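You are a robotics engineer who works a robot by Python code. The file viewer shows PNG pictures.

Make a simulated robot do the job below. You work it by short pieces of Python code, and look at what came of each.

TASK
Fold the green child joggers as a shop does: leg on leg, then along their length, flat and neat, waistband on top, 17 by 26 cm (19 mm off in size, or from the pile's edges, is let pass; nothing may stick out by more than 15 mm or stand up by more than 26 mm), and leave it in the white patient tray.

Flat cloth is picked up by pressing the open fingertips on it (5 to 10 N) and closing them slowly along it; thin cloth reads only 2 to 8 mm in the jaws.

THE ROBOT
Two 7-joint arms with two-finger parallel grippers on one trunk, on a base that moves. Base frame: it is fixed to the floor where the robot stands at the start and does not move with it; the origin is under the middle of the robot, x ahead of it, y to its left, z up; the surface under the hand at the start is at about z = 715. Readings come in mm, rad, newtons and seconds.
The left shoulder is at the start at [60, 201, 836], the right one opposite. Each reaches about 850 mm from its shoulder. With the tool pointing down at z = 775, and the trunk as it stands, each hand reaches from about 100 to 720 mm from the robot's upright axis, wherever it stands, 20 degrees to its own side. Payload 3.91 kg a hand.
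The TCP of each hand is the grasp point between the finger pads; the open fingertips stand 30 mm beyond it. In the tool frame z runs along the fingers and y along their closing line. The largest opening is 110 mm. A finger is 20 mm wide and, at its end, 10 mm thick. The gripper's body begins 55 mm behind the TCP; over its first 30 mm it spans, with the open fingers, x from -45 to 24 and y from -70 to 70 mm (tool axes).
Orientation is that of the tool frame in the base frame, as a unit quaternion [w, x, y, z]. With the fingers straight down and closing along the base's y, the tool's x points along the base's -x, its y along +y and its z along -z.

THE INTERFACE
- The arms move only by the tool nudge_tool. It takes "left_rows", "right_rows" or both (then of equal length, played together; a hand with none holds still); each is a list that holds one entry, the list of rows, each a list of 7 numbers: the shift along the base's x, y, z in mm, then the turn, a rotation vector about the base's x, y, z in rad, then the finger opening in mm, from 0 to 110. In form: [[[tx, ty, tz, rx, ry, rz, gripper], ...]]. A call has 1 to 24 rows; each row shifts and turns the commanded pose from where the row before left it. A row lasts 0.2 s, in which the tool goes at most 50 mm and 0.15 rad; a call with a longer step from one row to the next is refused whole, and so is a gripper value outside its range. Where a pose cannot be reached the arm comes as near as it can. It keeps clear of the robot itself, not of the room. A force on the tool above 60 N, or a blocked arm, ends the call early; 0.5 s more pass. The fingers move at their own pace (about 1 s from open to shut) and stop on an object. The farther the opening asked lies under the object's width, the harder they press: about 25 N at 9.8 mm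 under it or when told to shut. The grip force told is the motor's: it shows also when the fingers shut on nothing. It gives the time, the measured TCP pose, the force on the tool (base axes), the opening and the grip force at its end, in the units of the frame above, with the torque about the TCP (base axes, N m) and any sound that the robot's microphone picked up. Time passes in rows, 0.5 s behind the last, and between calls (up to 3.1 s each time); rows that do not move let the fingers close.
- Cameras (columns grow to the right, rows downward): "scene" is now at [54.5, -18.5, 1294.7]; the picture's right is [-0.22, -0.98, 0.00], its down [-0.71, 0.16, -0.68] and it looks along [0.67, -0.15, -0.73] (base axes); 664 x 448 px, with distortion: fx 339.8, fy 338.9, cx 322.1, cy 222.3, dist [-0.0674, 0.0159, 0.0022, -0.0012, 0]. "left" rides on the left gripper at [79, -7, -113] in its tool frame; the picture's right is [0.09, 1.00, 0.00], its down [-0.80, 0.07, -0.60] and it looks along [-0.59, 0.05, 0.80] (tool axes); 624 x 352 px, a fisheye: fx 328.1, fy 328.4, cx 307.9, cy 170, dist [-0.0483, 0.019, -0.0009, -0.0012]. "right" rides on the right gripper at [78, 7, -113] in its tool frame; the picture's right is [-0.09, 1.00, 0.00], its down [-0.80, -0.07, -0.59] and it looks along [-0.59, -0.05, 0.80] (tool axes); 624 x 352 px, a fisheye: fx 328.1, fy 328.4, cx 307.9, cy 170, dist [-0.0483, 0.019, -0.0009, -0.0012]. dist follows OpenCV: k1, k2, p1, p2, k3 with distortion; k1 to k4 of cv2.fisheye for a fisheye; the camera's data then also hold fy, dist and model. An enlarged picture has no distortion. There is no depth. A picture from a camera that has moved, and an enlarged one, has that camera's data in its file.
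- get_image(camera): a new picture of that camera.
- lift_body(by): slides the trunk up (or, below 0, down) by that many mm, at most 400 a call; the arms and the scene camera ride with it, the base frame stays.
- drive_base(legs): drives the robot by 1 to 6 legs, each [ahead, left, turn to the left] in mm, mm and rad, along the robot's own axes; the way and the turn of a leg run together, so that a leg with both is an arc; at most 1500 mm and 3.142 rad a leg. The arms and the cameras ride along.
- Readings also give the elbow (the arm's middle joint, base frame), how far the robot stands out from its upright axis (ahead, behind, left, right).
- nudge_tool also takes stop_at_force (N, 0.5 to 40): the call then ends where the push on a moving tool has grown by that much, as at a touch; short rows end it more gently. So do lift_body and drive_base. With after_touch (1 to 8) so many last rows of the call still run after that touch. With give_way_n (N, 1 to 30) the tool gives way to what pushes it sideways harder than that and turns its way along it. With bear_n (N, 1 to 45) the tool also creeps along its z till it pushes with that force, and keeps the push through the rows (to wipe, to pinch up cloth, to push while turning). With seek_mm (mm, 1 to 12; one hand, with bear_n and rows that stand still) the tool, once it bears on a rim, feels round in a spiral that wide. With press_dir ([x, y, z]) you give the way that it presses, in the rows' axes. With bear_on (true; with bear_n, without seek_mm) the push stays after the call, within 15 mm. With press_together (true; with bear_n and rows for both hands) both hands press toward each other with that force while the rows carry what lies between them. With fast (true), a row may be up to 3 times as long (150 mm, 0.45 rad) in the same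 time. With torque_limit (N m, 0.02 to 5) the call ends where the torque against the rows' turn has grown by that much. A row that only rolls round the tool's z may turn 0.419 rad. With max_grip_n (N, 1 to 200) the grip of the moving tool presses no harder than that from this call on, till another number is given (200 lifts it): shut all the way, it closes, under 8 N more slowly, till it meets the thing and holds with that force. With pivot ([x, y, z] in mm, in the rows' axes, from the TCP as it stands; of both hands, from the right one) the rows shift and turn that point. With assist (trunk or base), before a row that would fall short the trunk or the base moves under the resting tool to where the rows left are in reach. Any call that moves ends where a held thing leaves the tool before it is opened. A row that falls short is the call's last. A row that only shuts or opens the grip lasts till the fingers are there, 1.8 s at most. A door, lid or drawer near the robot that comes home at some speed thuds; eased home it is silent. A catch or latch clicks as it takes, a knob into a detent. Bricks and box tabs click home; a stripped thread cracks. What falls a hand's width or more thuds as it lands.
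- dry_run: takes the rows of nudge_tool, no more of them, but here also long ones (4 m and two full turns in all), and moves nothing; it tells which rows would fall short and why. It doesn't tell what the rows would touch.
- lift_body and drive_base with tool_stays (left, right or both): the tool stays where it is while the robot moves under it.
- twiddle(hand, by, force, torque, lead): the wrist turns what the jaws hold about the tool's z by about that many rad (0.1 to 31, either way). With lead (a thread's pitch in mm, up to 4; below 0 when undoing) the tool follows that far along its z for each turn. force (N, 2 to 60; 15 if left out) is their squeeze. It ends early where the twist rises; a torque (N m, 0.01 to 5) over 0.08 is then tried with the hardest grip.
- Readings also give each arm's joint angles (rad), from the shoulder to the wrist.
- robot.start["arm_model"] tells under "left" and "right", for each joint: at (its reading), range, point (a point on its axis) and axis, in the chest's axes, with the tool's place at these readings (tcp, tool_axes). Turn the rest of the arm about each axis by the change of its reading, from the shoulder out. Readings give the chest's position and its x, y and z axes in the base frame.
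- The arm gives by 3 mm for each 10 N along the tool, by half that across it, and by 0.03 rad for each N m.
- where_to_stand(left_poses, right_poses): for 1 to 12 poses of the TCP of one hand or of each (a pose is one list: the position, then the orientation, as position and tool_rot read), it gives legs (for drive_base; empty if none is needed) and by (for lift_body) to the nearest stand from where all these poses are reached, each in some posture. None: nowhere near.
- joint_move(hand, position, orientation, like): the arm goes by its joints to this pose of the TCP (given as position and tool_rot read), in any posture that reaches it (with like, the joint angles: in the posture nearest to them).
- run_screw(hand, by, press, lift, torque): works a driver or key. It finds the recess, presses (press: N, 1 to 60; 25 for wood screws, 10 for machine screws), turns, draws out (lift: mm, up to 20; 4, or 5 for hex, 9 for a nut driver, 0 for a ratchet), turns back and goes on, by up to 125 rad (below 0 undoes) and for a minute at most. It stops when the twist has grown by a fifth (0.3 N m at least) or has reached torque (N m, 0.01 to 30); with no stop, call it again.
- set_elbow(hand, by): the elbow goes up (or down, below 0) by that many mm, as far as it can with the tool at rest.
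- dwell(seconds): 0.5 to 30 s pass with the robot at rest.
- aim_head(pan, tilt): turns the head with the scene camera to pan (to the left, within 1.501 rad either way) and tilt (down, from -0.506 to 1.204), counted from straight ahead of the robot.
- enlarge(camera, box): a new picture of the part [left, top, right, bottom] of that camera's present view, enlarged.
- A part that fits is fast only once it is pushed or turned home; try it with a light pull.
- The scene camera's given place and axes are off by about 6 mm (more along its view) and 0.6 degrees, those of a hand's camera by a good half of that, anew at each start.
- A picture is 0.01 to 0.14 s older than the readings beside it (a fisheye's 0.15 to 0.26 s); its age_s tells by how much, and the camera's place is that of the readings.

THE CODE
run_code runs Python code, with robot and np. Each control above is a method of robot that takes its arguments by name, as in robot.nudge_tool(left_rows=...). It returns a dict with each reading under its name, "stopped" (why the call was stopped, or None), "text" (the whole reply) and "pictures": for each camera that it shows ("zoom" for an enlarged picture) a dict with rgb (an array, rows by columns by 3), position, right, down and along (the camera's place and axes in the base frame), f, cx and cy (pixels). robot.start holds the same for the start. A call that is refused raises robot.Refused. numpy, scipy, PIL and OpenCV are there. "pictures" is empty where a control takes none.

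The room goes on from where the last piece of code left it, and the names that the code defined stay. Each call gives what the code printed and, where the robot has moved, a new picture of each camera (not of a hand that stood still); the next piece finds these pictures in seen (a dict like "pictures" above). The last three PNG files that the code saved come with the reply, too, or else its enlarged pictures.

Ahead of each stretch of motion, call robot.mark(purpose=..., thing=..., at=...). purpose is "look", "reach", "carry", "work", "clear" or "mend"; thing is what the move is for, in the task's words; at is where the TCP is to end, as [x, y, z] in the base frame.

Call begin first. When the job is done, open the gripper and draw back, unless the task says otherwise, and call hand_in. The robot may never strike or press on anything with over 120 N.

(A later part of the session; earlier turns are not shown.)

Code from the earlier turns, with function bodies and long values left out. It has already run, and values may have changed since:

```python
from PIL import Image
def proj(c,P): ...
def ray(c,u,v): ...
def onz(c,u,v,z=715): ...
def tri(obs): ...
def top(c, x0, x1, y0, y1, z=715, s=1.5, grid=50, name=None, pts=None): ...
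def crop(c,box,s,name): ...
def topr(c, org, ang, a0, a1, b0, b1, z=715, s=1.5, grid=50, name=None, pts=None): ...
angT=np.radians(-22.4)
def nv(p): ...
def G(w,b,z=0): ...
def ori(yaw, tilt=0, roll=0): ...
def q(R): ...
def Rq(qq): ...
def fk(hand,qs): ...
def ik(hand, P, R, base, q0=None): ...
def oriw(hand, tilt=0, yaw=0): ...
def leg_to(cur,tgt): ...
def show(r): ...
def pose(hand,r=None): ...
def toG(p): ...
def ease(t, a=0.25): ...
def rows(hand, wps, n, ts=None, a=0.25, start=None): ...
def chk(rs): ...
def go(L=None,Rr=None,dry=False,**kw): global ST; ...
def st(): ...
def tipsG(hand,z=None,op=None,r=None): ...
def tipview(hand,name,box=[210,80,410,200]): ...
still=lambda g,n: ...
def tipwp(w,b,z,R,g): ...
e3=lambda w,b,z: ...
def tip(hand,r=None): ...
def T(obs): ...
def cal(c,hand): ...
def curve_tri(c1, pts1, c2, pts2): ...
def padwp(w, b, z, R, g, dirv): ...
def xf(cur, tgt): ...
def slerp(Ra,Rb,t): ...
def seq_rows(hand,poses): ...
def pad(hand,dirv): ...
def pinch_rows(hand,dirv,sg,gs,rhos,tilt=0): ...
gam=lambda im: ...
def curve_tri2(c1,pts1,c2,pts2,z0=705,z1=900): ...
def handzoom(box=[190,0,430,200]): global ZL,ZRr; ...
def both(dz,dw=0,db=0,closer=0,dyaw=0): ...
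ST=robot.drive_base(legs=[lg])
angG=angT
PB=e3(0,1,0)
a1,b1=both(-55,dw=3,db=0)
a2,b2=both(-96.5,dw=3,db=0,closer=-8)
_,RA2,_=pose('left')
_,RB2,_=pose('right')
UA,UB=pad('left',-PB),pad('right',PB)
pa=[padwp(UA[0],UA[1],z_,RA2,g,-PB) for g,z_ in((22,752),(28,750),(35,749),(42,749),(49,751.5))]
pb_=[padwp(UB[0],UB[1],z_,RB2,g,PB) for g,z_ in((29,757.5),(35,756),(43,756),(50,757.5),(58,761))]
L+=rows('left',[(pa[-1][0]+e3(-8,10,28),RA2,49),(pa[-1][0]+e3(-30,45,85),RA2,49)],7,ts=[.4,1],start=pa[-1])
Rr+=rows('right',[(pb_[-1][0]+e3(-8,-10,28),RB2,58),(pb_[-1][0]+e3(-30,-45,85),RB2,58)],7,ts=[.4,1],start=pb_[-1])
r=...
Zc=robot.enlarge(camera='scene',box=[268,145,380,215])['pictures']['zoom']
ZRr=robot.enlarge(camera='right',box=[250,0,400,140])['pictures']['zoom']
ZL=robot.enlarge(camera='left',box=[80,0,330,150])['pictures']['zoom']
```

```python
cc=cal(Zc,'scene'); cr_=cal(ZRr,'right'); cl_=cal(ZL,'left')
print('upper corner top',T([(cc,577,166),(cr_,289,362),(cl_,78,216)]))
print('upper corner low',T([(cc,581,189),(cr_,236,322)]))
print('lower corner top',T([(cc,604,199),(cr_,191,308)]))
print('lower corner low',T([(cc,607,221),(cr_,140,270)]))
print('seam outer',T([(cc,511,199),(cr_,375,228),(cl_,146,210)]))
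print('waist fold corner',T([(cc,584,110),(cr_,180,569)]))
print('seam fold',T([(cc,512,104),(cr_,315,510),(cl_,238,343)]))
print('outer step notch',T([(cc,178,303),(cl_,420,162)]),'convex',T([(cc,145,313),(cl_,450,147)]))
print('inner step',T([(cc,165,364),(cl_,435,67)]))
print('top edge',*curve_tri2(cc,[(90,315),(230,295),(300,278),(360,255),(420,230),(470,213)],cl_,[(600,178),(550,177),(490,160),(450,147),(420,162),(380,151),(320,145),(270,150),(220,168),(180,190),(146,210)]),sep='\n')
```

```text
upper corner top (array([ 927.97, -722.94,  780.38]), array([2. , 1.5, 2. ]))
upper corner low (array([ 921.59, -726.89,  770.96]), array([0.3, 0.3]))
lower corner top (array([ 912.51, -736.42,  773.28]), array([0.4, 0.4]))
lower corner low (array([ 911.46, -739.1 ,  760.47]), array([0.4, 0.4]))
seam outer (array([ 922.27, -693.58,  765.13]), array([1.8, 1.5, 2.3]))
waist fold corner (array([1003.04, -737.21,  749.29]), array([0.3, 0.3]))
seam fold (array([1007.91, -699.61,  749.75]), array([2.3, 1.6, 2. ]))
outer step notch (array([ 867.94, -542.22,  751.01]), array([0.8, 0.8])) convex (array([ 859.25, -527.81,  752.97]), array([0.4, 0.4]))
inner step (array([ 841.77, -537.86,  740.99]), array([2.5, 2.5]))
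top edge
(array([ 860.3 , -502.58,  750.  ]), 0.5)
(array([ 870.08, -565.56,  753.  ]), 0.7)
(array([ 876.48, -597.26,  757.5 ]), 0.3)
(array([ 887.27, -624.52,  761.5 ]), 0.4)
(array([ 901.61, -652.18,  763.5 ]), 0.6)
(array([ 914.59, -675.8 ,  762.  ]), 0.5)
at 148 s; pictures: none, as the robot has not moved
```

```python
Rp=ori(angG,0.34,0.03)
Rr=rows('right',[tipwp(922,-726,815,ori(angG,0.35,0.18),8),tipwp(925,-720,790,Rp,0),tipwp(924,-724,770,Rp,0),tipwp(924,-726,753,Rp,0)],12,ts=[.42,.66,.84,1],a=0.15)
r=go(None,Rr,dry=True)
if 'every row' in r['text']:
    robot.mark(purpose='work',thing='press the waistband flat',at=list(tipwp(924,-726,748,Rp,0)[0]))
    r=go(None,Rr); print(tip('right'),ST['right_joint angles'])
    r=go(None,still(0,10),bear_n=15,press_dir=[0,0,-1]); print(tip('right'))
    Zc=robot.enlarge(camera='scene',box=[268,135,400,220])['pictures']['zoom']; Image.fromarray(gam(Zc['rgb'])).save('b.png')
    ZRr=robot.enlarge(camera='right',box=[200,10,420,200])['pictures']['zoom']; Image.fromarray(gam(ZRr['rgb'])).save('a.png')
```

```text
[(np.float64(13.4), np.float64(0.081))]
every row is in reach
t 151.0 stopped None chest z 946.1
  left wbz [ 882.74 -431.25  852.1 ] F [-0.4, -0.2, 0.1] M [0.03, -0.04, 0.03] open 48.4 grip 0.1
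  right wbz [ 914.24 -726.53  782.  ] F [-0.2, 0.0, 1.3] M [0.08, -0.04, 0.03] open 0.0 grip 19.0
[ 924.13 -725.62  753.69] [0.061, 1.321, 0.689, 0.656, 1.998, -1.119, -2.683]
t 153.4 stopped None chest z 946.2
  left wbz [ 881.8  -431.86  851.6 ] F [-0.7, -0.2, 0.0] M [0.03, -0.08, 0.06] open 48.4 grip 0.0
  right wbz [ 915.07 -726.19  770.  ] F [-1.5, 0.2, 15.1] M [0.1, -0.15, 0.03] open 0.0 grip 19.4
[ 925.29 -725.17  741.81]
at 154 s; pictures: scene, right, b.png, a.png
```

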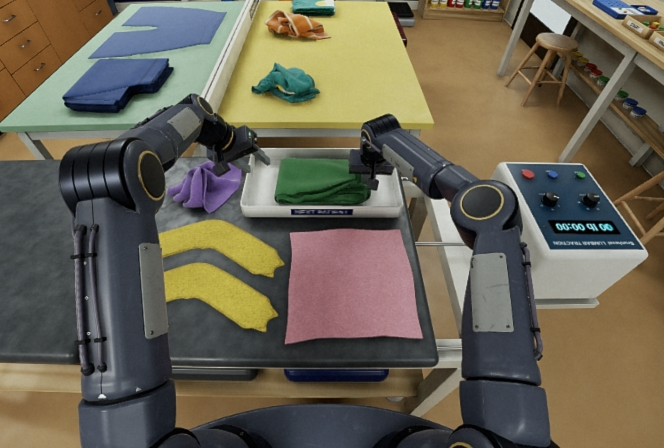

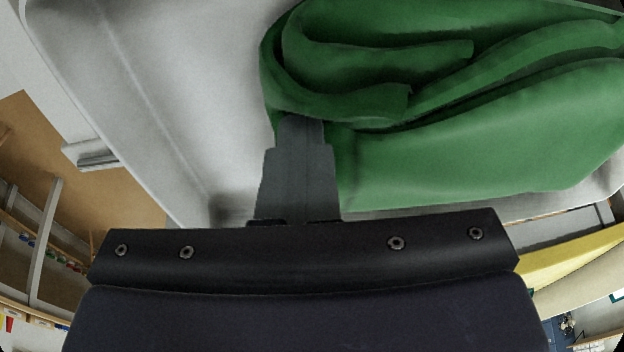

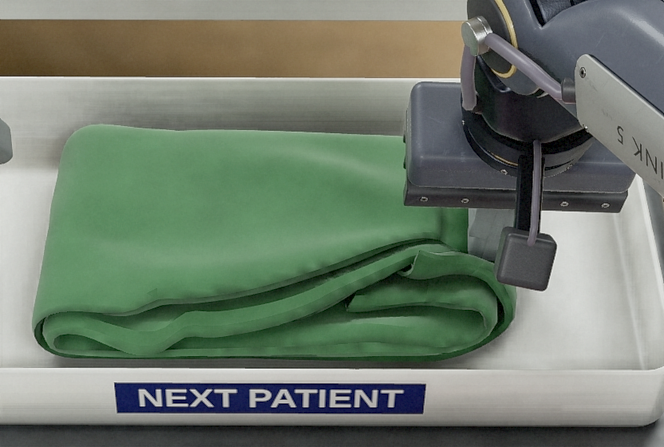

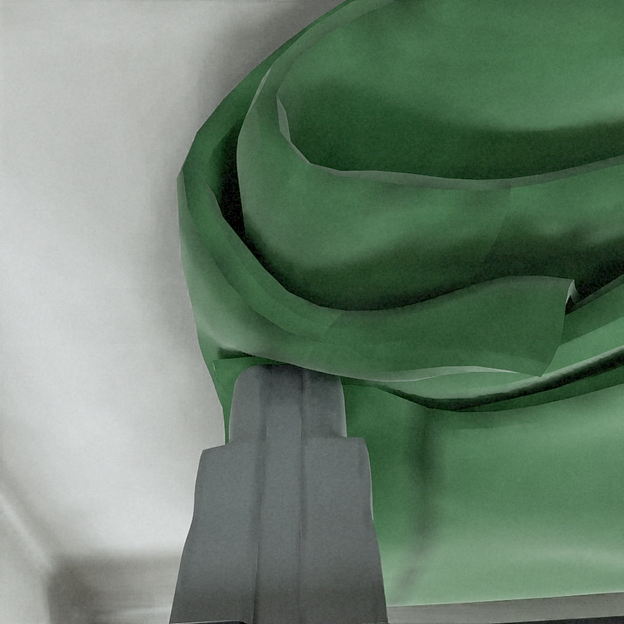

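```python
ST=robot.dwell(seconds=3); st()
robot.mark(purpose='clear',thing='waistband of the folded joggers',at=list(G(900,-780,850)))
Rr=rows('right',[tipwp(924,-725,790,Rp,0),tipwp(915,-765,825,ori(angG,0.3,0.35),50)],8,ts=[.5,1],a=0.2)
r=go(None,Rr)
Zc=robot.enlarge(camera='scene',box=[268,145,380,215])['pictures']['zoom']; Image.fromarray(gam(Zc['rgb'])).save('b.png')
ZRr=robot.enlarge(camera='right',box=[260,0,420,150])['pictures']['zoom']; Image.fromarray(gam(ZRr['rgb'])).save('a.png')
ZL=robot.enlarge(camera='left',box=[80,0,330,150])['pictures']['zoom']; Image.fromarray(gam(ZL['rgb'])).save('c.png')
```

```text
t 156.7 stopped None chest z 946.1
  left wbz [ 881.87 -431.5   851.8 ] F [-0.6, -0.1, 0.1] M [0.01, -0.07, 0.04] open 48.4 grip 0.0
  right wbz [ 915.2  -726.24  770.1 ] F [-1.3, 0.3, 14.8] M [0.09, -0.17, 0.03] open 0.0 grip 20.4
t 159.5 stopped None chest z 946.0
  left wbz [ 882.29 -431.98  851.6 ] F [-0.6, -0.2, 0.1] M [0.03, -0.07, 0.04] open 48.4 grip 0.1
  right wbz [ 904.74 -775.12  843.6 ] F [0.0, 0.0, -0.4] M [0.01, 0.0, -0.01] open 49.9 grip 0.0
at 159 s; pictures: scene, right, b.png, a.png, c.png
```

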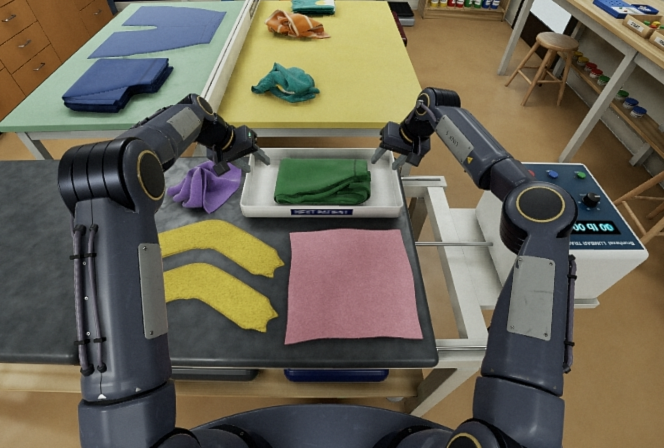

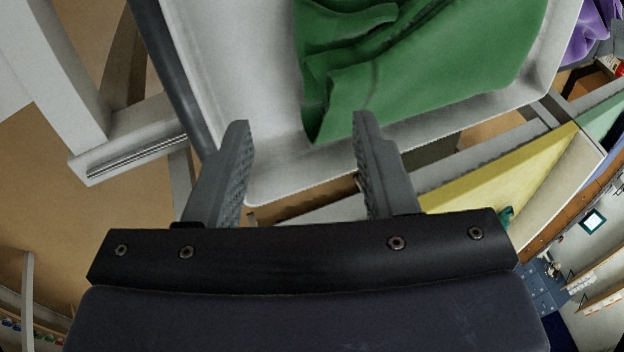

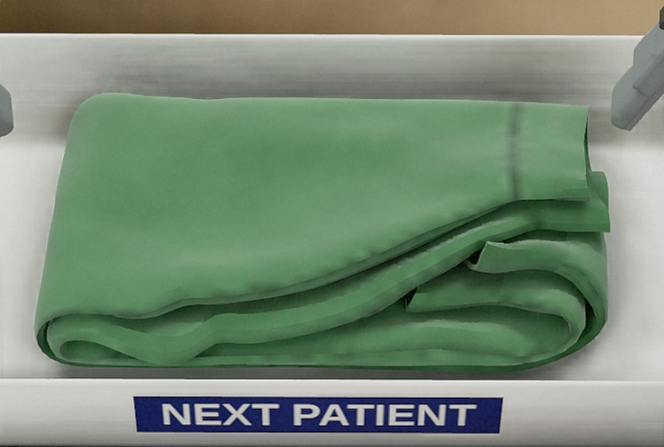

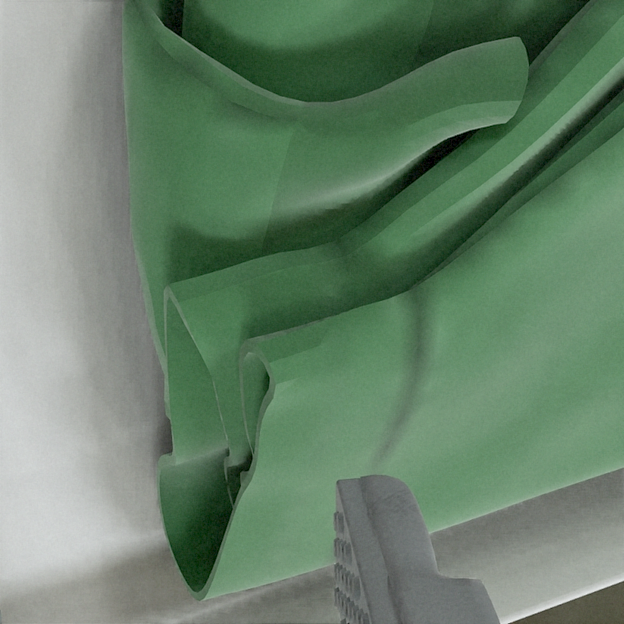

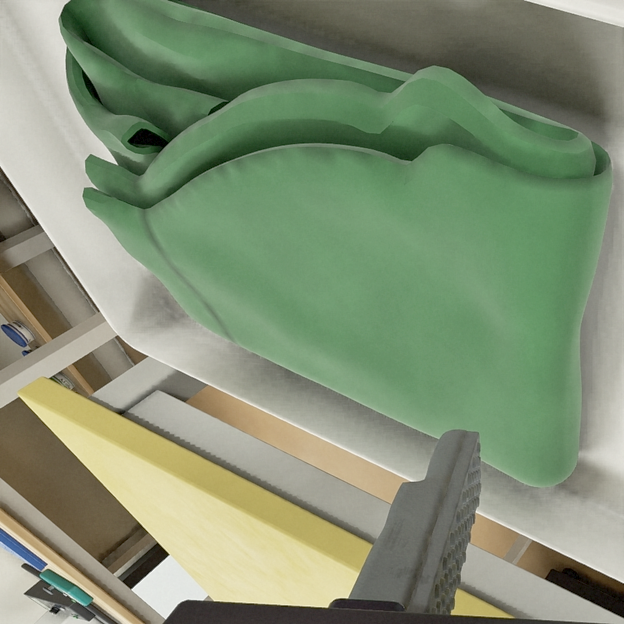

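```python
cc=cal(Zc,'scene'); cr_=cal(ZRr,'right'); cl_=cal(ZL,'left')
print('upper corner top',T([(cc,585,179),(cr_,277,383),(cl_,86,204)]))
print('upper corner low',T([(cc,589,201),(cr_,246,341)]))
print('lower corner low',T([(cc,610,231),(cr_,166,289)]))
print('seam outer',T([(cc,517,200),(cr_,417,287),(cl_,143,210)]))
print('waist fold corner',T([(cc,587,108),(cr_,203,598)]))
print('cuff corner top',T([(cc,487,242),(cr_,512,120)]),'low',T([(cc,475,270),(cr_,522,38)]))
print('inner step',T([(cc,168,364),(cl_,432,67)]))
print('top edge',*curve_tri2(cc,[(90,315),(230,295),(300,279),(360,257),(420,232),(470,213)],cl_,[(598,178),(545,176),(485,158),(445,145),(412,161),(375,150),(320,145),(270,149),(220,166),(180,188),(143,210)]),sep='\n')
print('ends',toG(onz(cc,34,335,735)),toG(onz(cc,68,130,738)),toG(onz(cc,608,280,738)),'far',toG(onz(cc,300,99,748)),toG(onz(cc,110,94,752)))
Zf=robot.enlarge(camera='scene',box=[235,130,410,230])['pictures']['zoom']
topr(cal(Zf,'scene'),[0,0],angT,780,1070,-830,-380,z=745,s=2.4,grid=25,name='g2.png');
```

```text
upper corner top (array([ 927.29, -727.81,  771.68]), array([1.2, 1.7, 1.6]))
upper corner low (array([ 918.73, -730.78,  765.83]), array([0., 0.]))
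lower corner low (array([ 911.77, -741.23,  753.5 ]), array([0.1, 0.1]))
seam outer (array([ 921.85, -695.92,  764.66]), array([2. , 2.2, 2.8]))
waist fold corner (array([1005.07, -738.82,  747.99]), array([0.4, 0.4]))
cuff corner top (array([ 890.06, -681.84,  767.52]), array([0.3, 0.3])) low (array([ 881.3 , -676.38,  758.75]), array([0.6, 0.6]))
inner step (array([ 841.52, -539.02,  741.1 ]), array([2.4, 2.4]))
top edge
(array([ 858.9 , -502.69,  751.5 ]), 0.2)
(array([ 868.65, -565.52,  754.5 ]), 0.6)
(array([ 875.89, -597.13,  757.5 ]), 0.8)
(array([ 886.03, -624.37,  761.5 ]), 0.7)
(array([ 900.34, -652.01,  763.5 ]), 0.5)
(array([ 913.03, -675.51,  763.5 ]), 0.3)
ends [ 862.11 -475.35  735.  ] [1000.21 -479.87  738.  ] [ 895.03 -740.56  738.  ] far [1012.22 -595.91  748.  ] [1011.08 -501.27  752.  ]
at 159 s; pictures: g2.png
```

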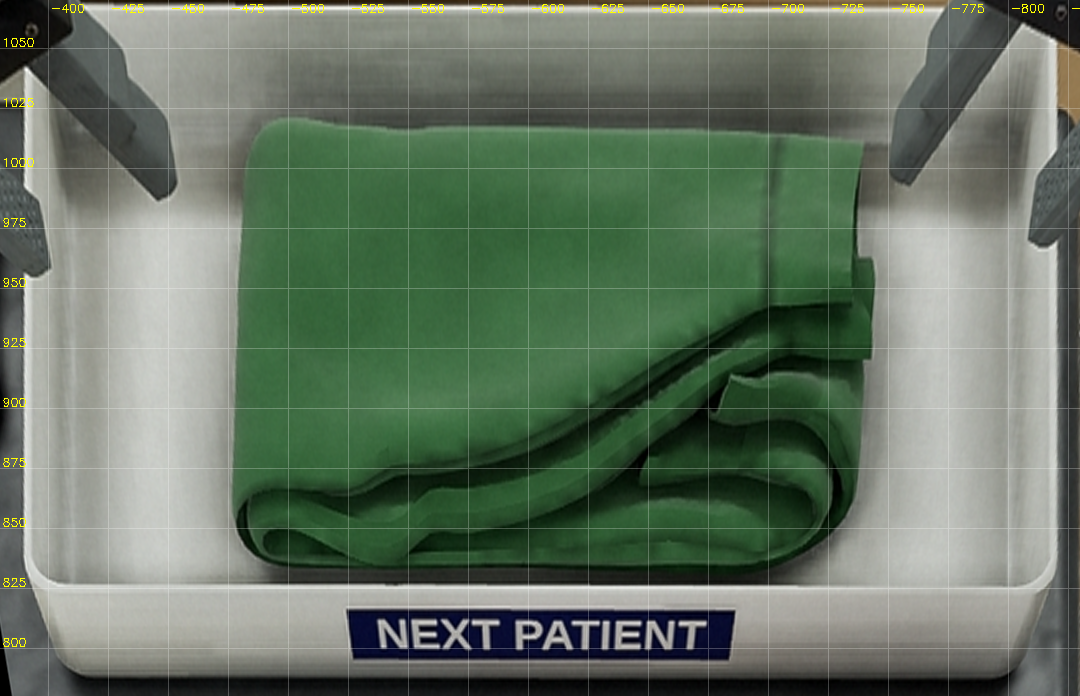

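```python
Rp=ori(angG,0.25,0.0)
Rr=rows('right',[tipwp(900,-715,803,ori(angG,0.27,0.1),30),tipwp(898,-704,778,Rp,28),tipwp(898,-703,748,Rp,28)],10,ts=[.42,.68,1],a=0.15)
r=go(None,Rr,dry=True)
if 'every row' in r['text']:
    robot.mark(purpose='work',thing='press the cuff fold flat',at=list(tipwp(898,-703,738,Rp,0)[0]))
    r=go(None,Rr); print(tip('right'),ST['right_joint angles'])
    r=go(None,still(28,16),bear_n=15,press_dir=[0,0,-1]); print(tip('right'))
    robot.mark(purpose='clear',thing='folded joggers',at=list(G(900,-780,850)))
    Rr=rows('right',[tipwp(898,-703,795,Rp,28),tipwp(905,-765,828,ori(angG,0.28,0.35),50)],8,ts=[.5,1],a=0.2)
    r=go(None,Rr)
    Zc=robot.enlarge(camera='scene',box=[268,145,380,215])['pictures']['zoom']; Image.fromarray(gam(Zc['rgb'])).save('b.png')
    ZRr=robot.enlarge(camera='right',box=[260,0,420,150])['pictures']['zoom']; Image.fromarray(gam(ZRr['rgb'])).save('a.png')
    ZL=robot.enlarge(camera='left',box=[80,0,330,150])['pictures']['zoom']; Image.fromarray(gam(ZL['rgb'])).save('c.png')
```

```text
[(np.float64(18.7), np.float64(0.068))]
every row is in reach
t 161.7 stopped None chest z 946.0
  left wbz [ 882.1  -431.52  851.7 ] F [-0.6, -0.1, -0.1] M [0.01, -0.07, 0.04] open 48.4 grip 0.0
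  right wbz [ 890.83 -702.54  777.5 ] F [-0.4, -0.1, 2.0] M [0.05, 0.01, 0.02] open 28.6 grip 0.0
[ 898.36 -702.26  748.46] [0.03, 1.33, 0.712, 0.682, 1.981, -1.21, -2.634]
t 165.2 stopped None chest z 946.1
  left wbz [ 881.78 -431.54  851.7 ] F [-0.7, -0.2, 0.1] M [0.03, -0.08, 0.05] open 48.4 grip 0.2
  right wbz [ 891.11 -702.42  768.9 ] F [-1.9, 0.2, 15.1] M [0.02, -0.03, 0.02] open 28.4 grip 0.0
[ 898.65 -702.19  739.86]
t 167.7 stopped None chest z 946.1
  left wbz [ 882.29 -431.98  851.6 ] F [-0.8, -0.1, 0.2] M [0.02, -0.08, 0.04] open 48.4 grip 0.1
  right wbz [ 896.64 -776.18  848.7 ] F [0.3, 0.3, 0.1] M [-0.04, 0.06, -0.01] open 50.8 grip 0.0
at 168 s; pictures: scene, right, b.png, a.png, c.png
```

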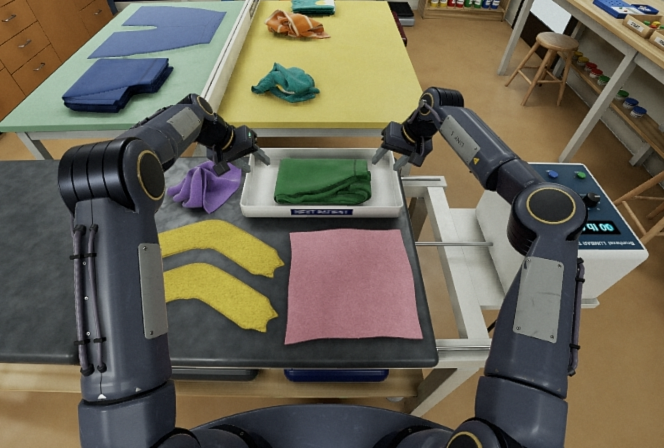

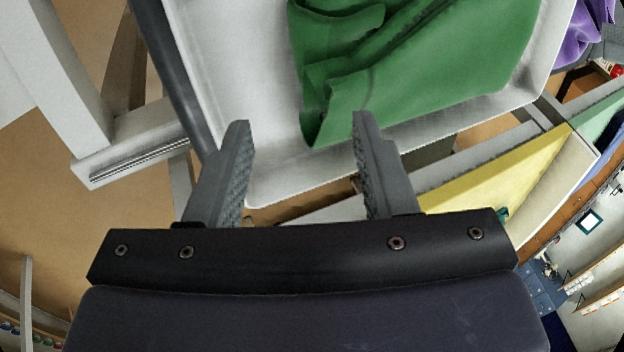

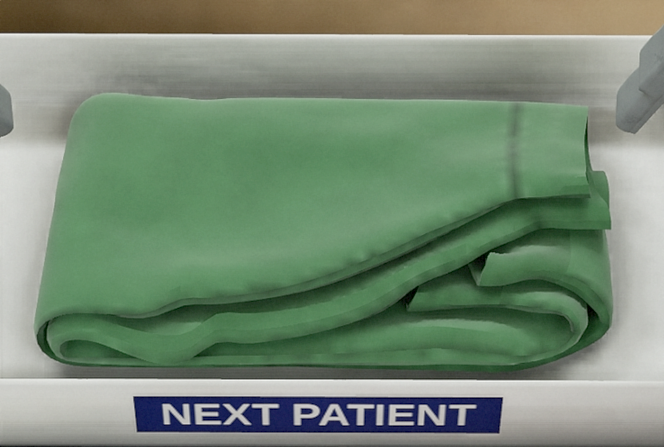

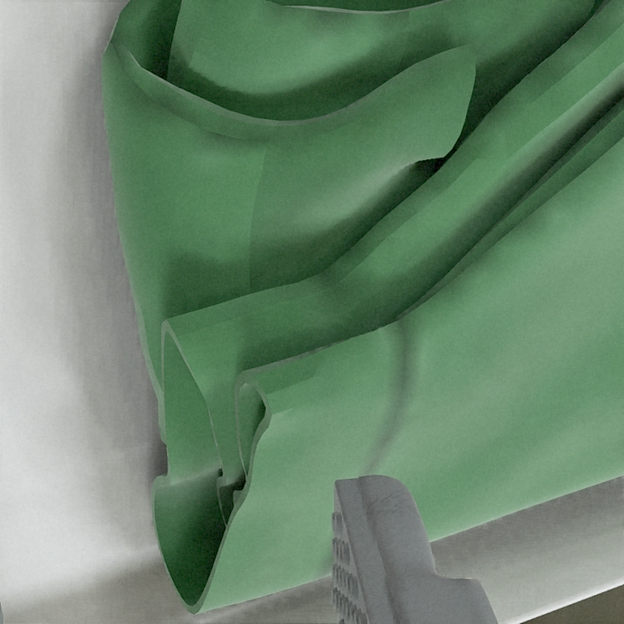

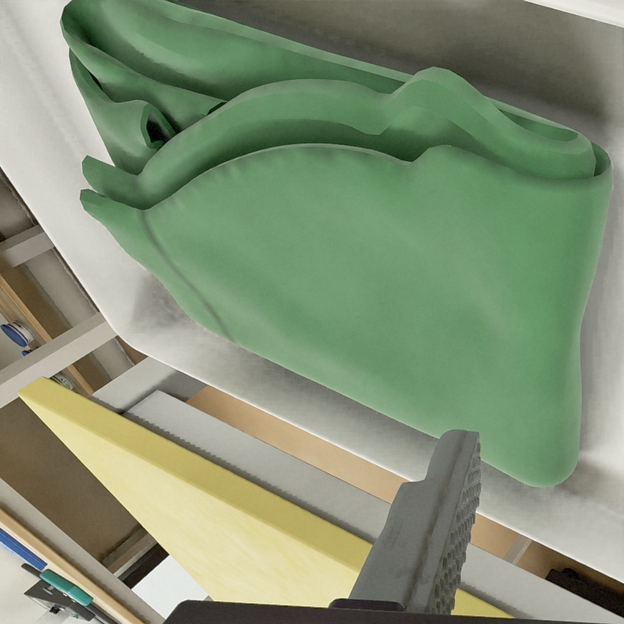

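```python
cc=cal(Zc,'scene'); cr_=cal(ZRr,'right'); cl_=cal(ZL,'left')
print('upper corner top',T([(cc,586,175),(cr_,273,413),(cl_,82,206)]))
print('upper corner low',T([(cc,590,197),(cr_,240,373)]))
print('lower corner low',T([(cc,611,228),(cr_,163,322)]))
print('seam outer',T([(cc,517,198),(cr_,402,320),(cl_,143,211)]))
print('cuff corner top',T([(cc,490,252),(cr_,445,157)]),'low',T([(cc,477,285),(cr_,470,46)]))
print('ends',toG(onz(cc,34,335,735)),toG(onz(cc,612,310,736)))
# surface of the top panel: far fold and waist fold silhouettes seen from the left hand
print('far fold',*curve_tri2(cc,[(200,98),(300,99),(400,100),(500,102)],cl_,[(520,482),(480,460),(400,420),(300,373),(235,343),(200,320)]),sep='\n')
```

```text
upper corner top (array([ 927.49, -727.79,  774.09]), array([1.6, 1.6, 1.4]))
upper corner low (array([ 919.01, -731.08,  768.22]), array([0.1, 0.1]))
lower corner low (array([ 911.87, -741.48,  755.57]), array([0.3, 0.3]))
seam outer (array([ 922.59, -695.8 ,  765.34]), array([2.2, 1.9, 2.3]))
cuff corner top (array([ 893.87, -684.1 ,  757.67]), array([0.4, 0.4])) low (array([ 877.99, -677.73,  752.09]), array([0.3, 0.3]))
ends [ 862.15 -475.44  735.  ] [ 877.56 -741.15  736.  ]
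far fold
(array([1001.56, -546.85,  757.5 ]), 0.2)
(array([1005.08, -596.11,  754.  ]), 0.2)
(array([1004.41, -645.64,  754.  ]), 0.3)
(array([ 999.41, -694.68,  757.  ]), 0.2)
at 168 s; pictures: none, as the robot has not moved
```

```python
Rp=ori(angG,0.33,0.0)
Rr=rows('right',[tipwp(926,-735,803,ori(angG,0.33,0.1),6),tipwp(928,-728,780,Rp,0),tipwp(926,-730,748,Rp,0)],10,ts=[.42,.66,1],a=0.15)
r=go(None,Rr,dry=True)
if 'every row' in r['text']:
    robot.mark(purpose='work',thing='press the waistband flat',at=list(tipwp(926,-730,740,Rp,0)[0]))
    r=go(None,Rr); print(tip('right'),ST['right_joint angles'])
    r=go(None,still(0,18),bear_n=18,press_dir=[0,0,-1]); print(tip('right'))
    robot.mark(purpose='clear',thing='folded joggers',at=list(G(900,-780,850)))
    Rr=rows('right',[tipwp(926,-730,795,Rp,0),tipwp(905,-765,828,ori(angG,0.28,0.35),50)],8,ts=[.55,1],a=0.2)
    r=go(None,Rr)
    Zc=robot.enlarge(camera='scene',box=[268,145,380,215])['pictures']['zoom']; Image.fromarray(gam(Zc['rgb'])).save('b.png')
    ZRr=robot.enlarge(camera='right',box=[260,0,420,150])['pictures']['zoom']; Image.fromarray(gam(ZRr['rgb'])).save('a.png')
    ZL=robot.enlarge(camera='left',box=[80,0,330,150])['pictures']['zoom']; Image.fromarray(gam(ZL['rgb'])).save('c.png')
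```

```text
[(np.float64(14.0), np.float64(0.074))]
every row is in reach
t 170.1 stopped None chest z 946.2
  left wbz [ 882.1  -431.52  851.6 ] F [-0.5, 0.0, 0.2] M [0.01, -0.05, 0.02] open 48.4 grip 0.1
  right wbz [ 916.54 -728.18  777.3 ] F [1.2, -0.1, 5.3] M [0.06, -0.03, 0.01] open 0.0 grip 19.8
[ 926.39 -728.26  748.96] [0.058, 1.351, 0.73, 0.621, 1.927, -1.15, -2.686]
t 173.8 stopped None chest z 946.2
  left wbz [ 881.78 -431.54  851.7 ] F [-0.7, -0.2, 0.1] M [0.03, -0.07, 0.04] open 48.4 grip 0.1
  right wbz [ 916.99 -728.75  769.9 ] F [0.0, 0.3, 17.9] M [0.05, -0.15, 0.0] open 0.0 grip 19.6
[ 927.1  -728.67  741.65]
t 175.9 stopped None chest z 946.1
  left wbz [ 882.21 -431.8   851.7 ] F [-0.6, 0.0, 0.0] M [0.0, -0.06, 0.03] open 48.4 grip 0.1
  right wbz [ 895.51 -775.03  845.3 ] F [0.1, -0.3, 0.0] M [0.04, 0.02, 0.01] open 49.9 grip 0.1
at 176 s; pictures: scene, right, b.png, a.png, c.png
```

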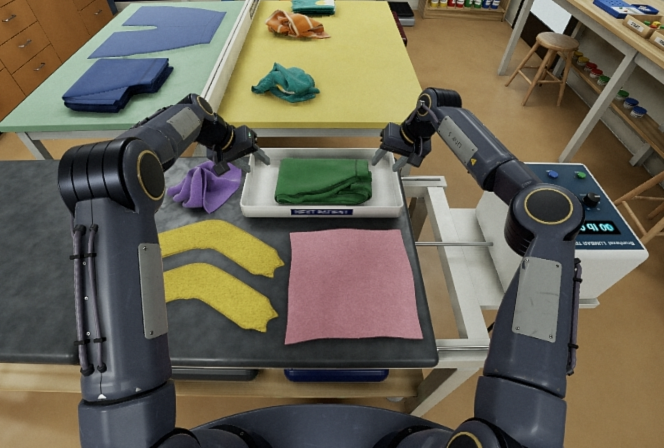

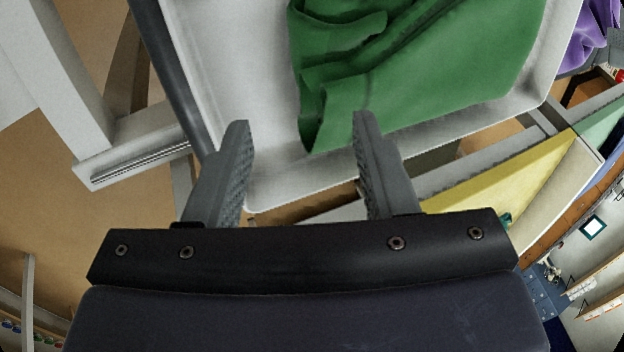

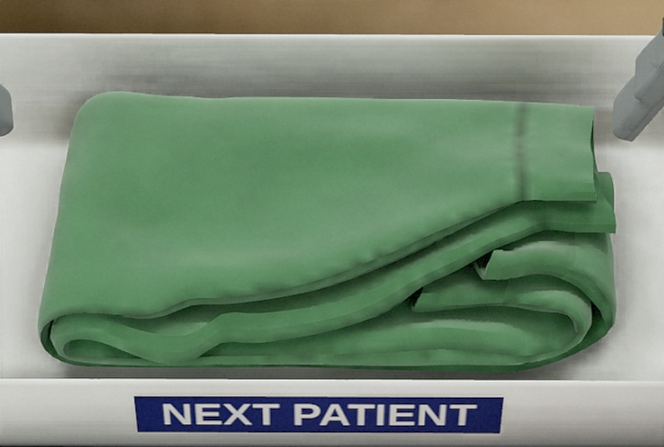

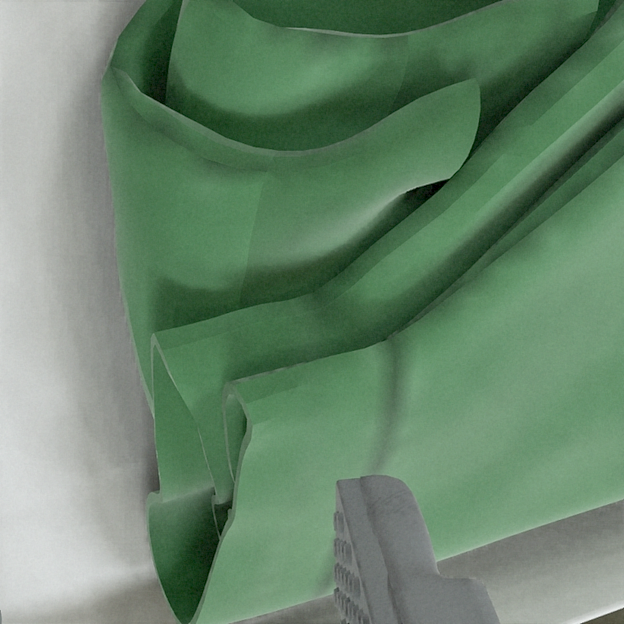

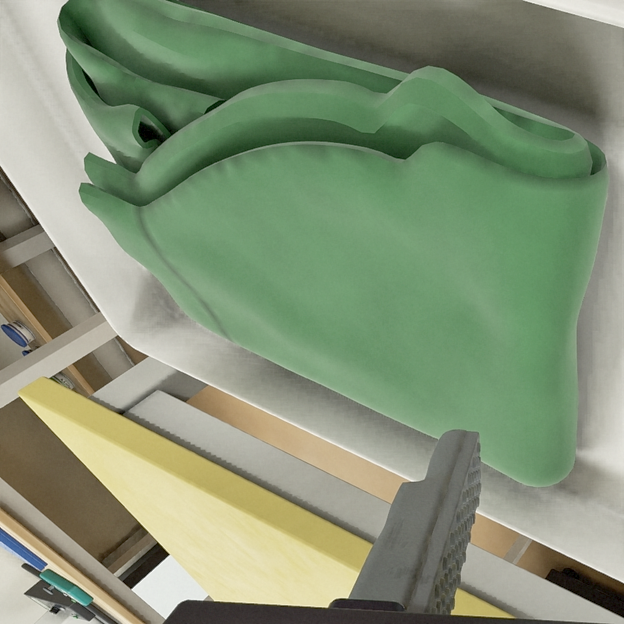

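```python
cc=cal(Zc,'scene'); cr_=cal(ZRr,'right'); cl_=cal(ZL,'left')
print('upper corner top',T([(cc,594,178),(cr_,255,425),(cl_,83,202)]))
print('upper corner low',T([(cc,597,200),(cr_,226,383)]))
print('lower corner low',T([(cc,616,232),(cr_,153,334)]))
print('seam outer',T([(cc,525,200),(cr_,392,340),(cl_,138,207)]))
print('cuff corner top',T([(cc,494,250),(cr_,450,179)]))
print('ends',toG(onz(cc,38,335,735)),toG(onz(cc,616,310,736)),'inner step',T([(cc,172,364),(cl_,428,67)]))
pl,Rl,_=pose('left'); pr,Rr_,_=pose('right')
L=rows('left',[(pl+e3(-40,10,70),slerp(Rl,ori(angG),.25),70),(G(690,-390,985),ori(angG),110)],10,ts=[.33,1])
Rr=rows('right',[(pr+e3(-40,-5,70),slerp(Rr_,ori(angG),.25),70),(G(690,-815,985),ori(angG),110)],10,ts=[.33,1])
r=go(L,Rr,dry=True)
```

```text
upper corner top (array([ 927.53, -731.4 ,  771.06]), array([2. , 2.7, 1.9]))
upper corner low (array([ 916.29, -734.35,  767.73]), array([0.7, 0.7]))
lower corner low (array([ 910.06, -743.88,  754.27]), array([0., 0.]))
seam outer (array([ 921.89, -699.32,  764.64]), array([2.3, 2.2, 2.6]))
cuff corner top (array([ 892.62, -685.79,  759.67]), array([0.1, 0.1]))
ends [ 862.01 -477.22  735.  ] [ 877.45 -742.95  736.  ] inner step (array([ 841.99, -540.84,  740.65]), array([2.5, 2.5]))
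[(np.float64(35.0), np.float64(0.089)), (np.float64(39.0), np.float64(0.068))]
every row is in reach
at 176 s; pictures: scene
```

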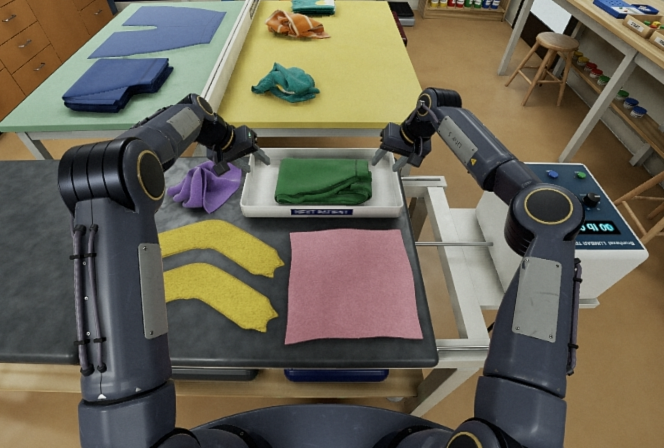

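```python
robot.mark(purpose='clear',thing='folded joggers in the white patient tray',at=list(G(690,-815,985)))
r=go(L,Rr)
Zf=robot.enlarge(camera='scene',box=[235,130,410,230])['pictures']['zoom']; Image.fromarray(Zf['rgb']).save('b.png')
topr(cal(Zf,'scene'),[0,0],angT,780,1070,-830,-380,z=748,s=2.4,grid=25,name='g2.png');
```

```text
t 178.9 stopped None chest z 946.3
  left wbz [ 690.08 -390.5   985.5 ] F [-0.2, -0.1, -0.1] M [0.02, -0.03, 0.0] open 108.5 grip 0.1
  right wbz [ 690.78 -815.5   985.9 ] F [0.3, -0.1, 0.4] M [0.01, 0.04, -0.01] open 108.7 grip 0.1
at 179 s; pictures: scene, right, left, b.png, g2.png
```

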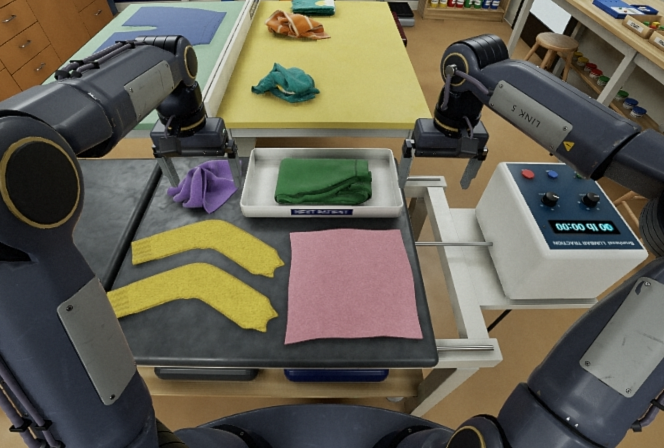

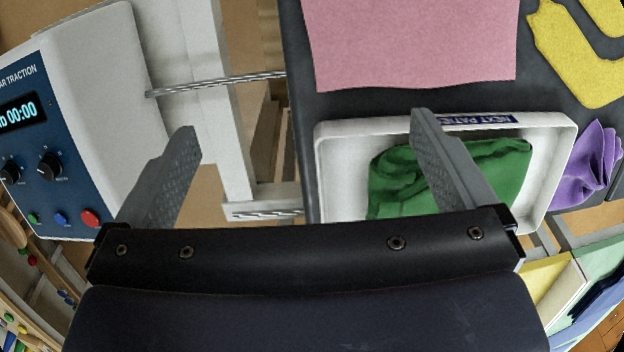

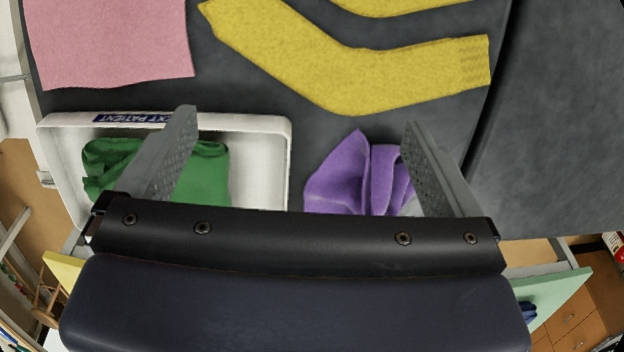

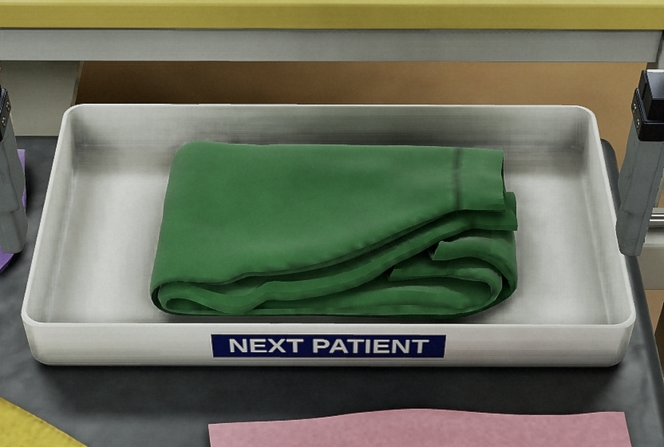

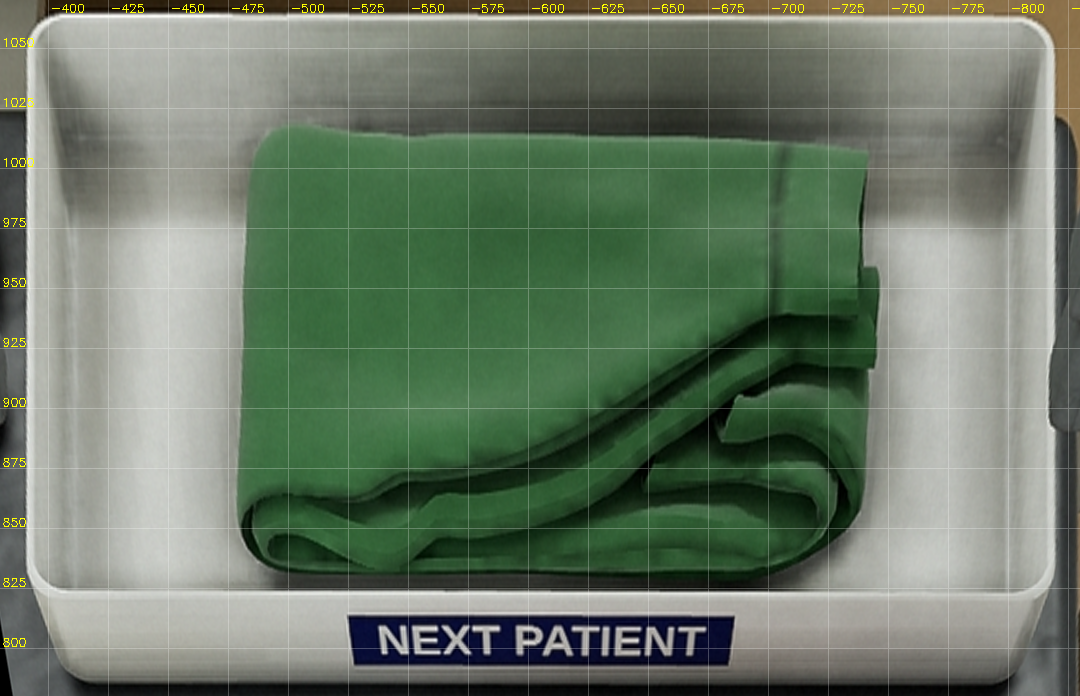

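Request:
hand_in()

```text
Handed in.
```

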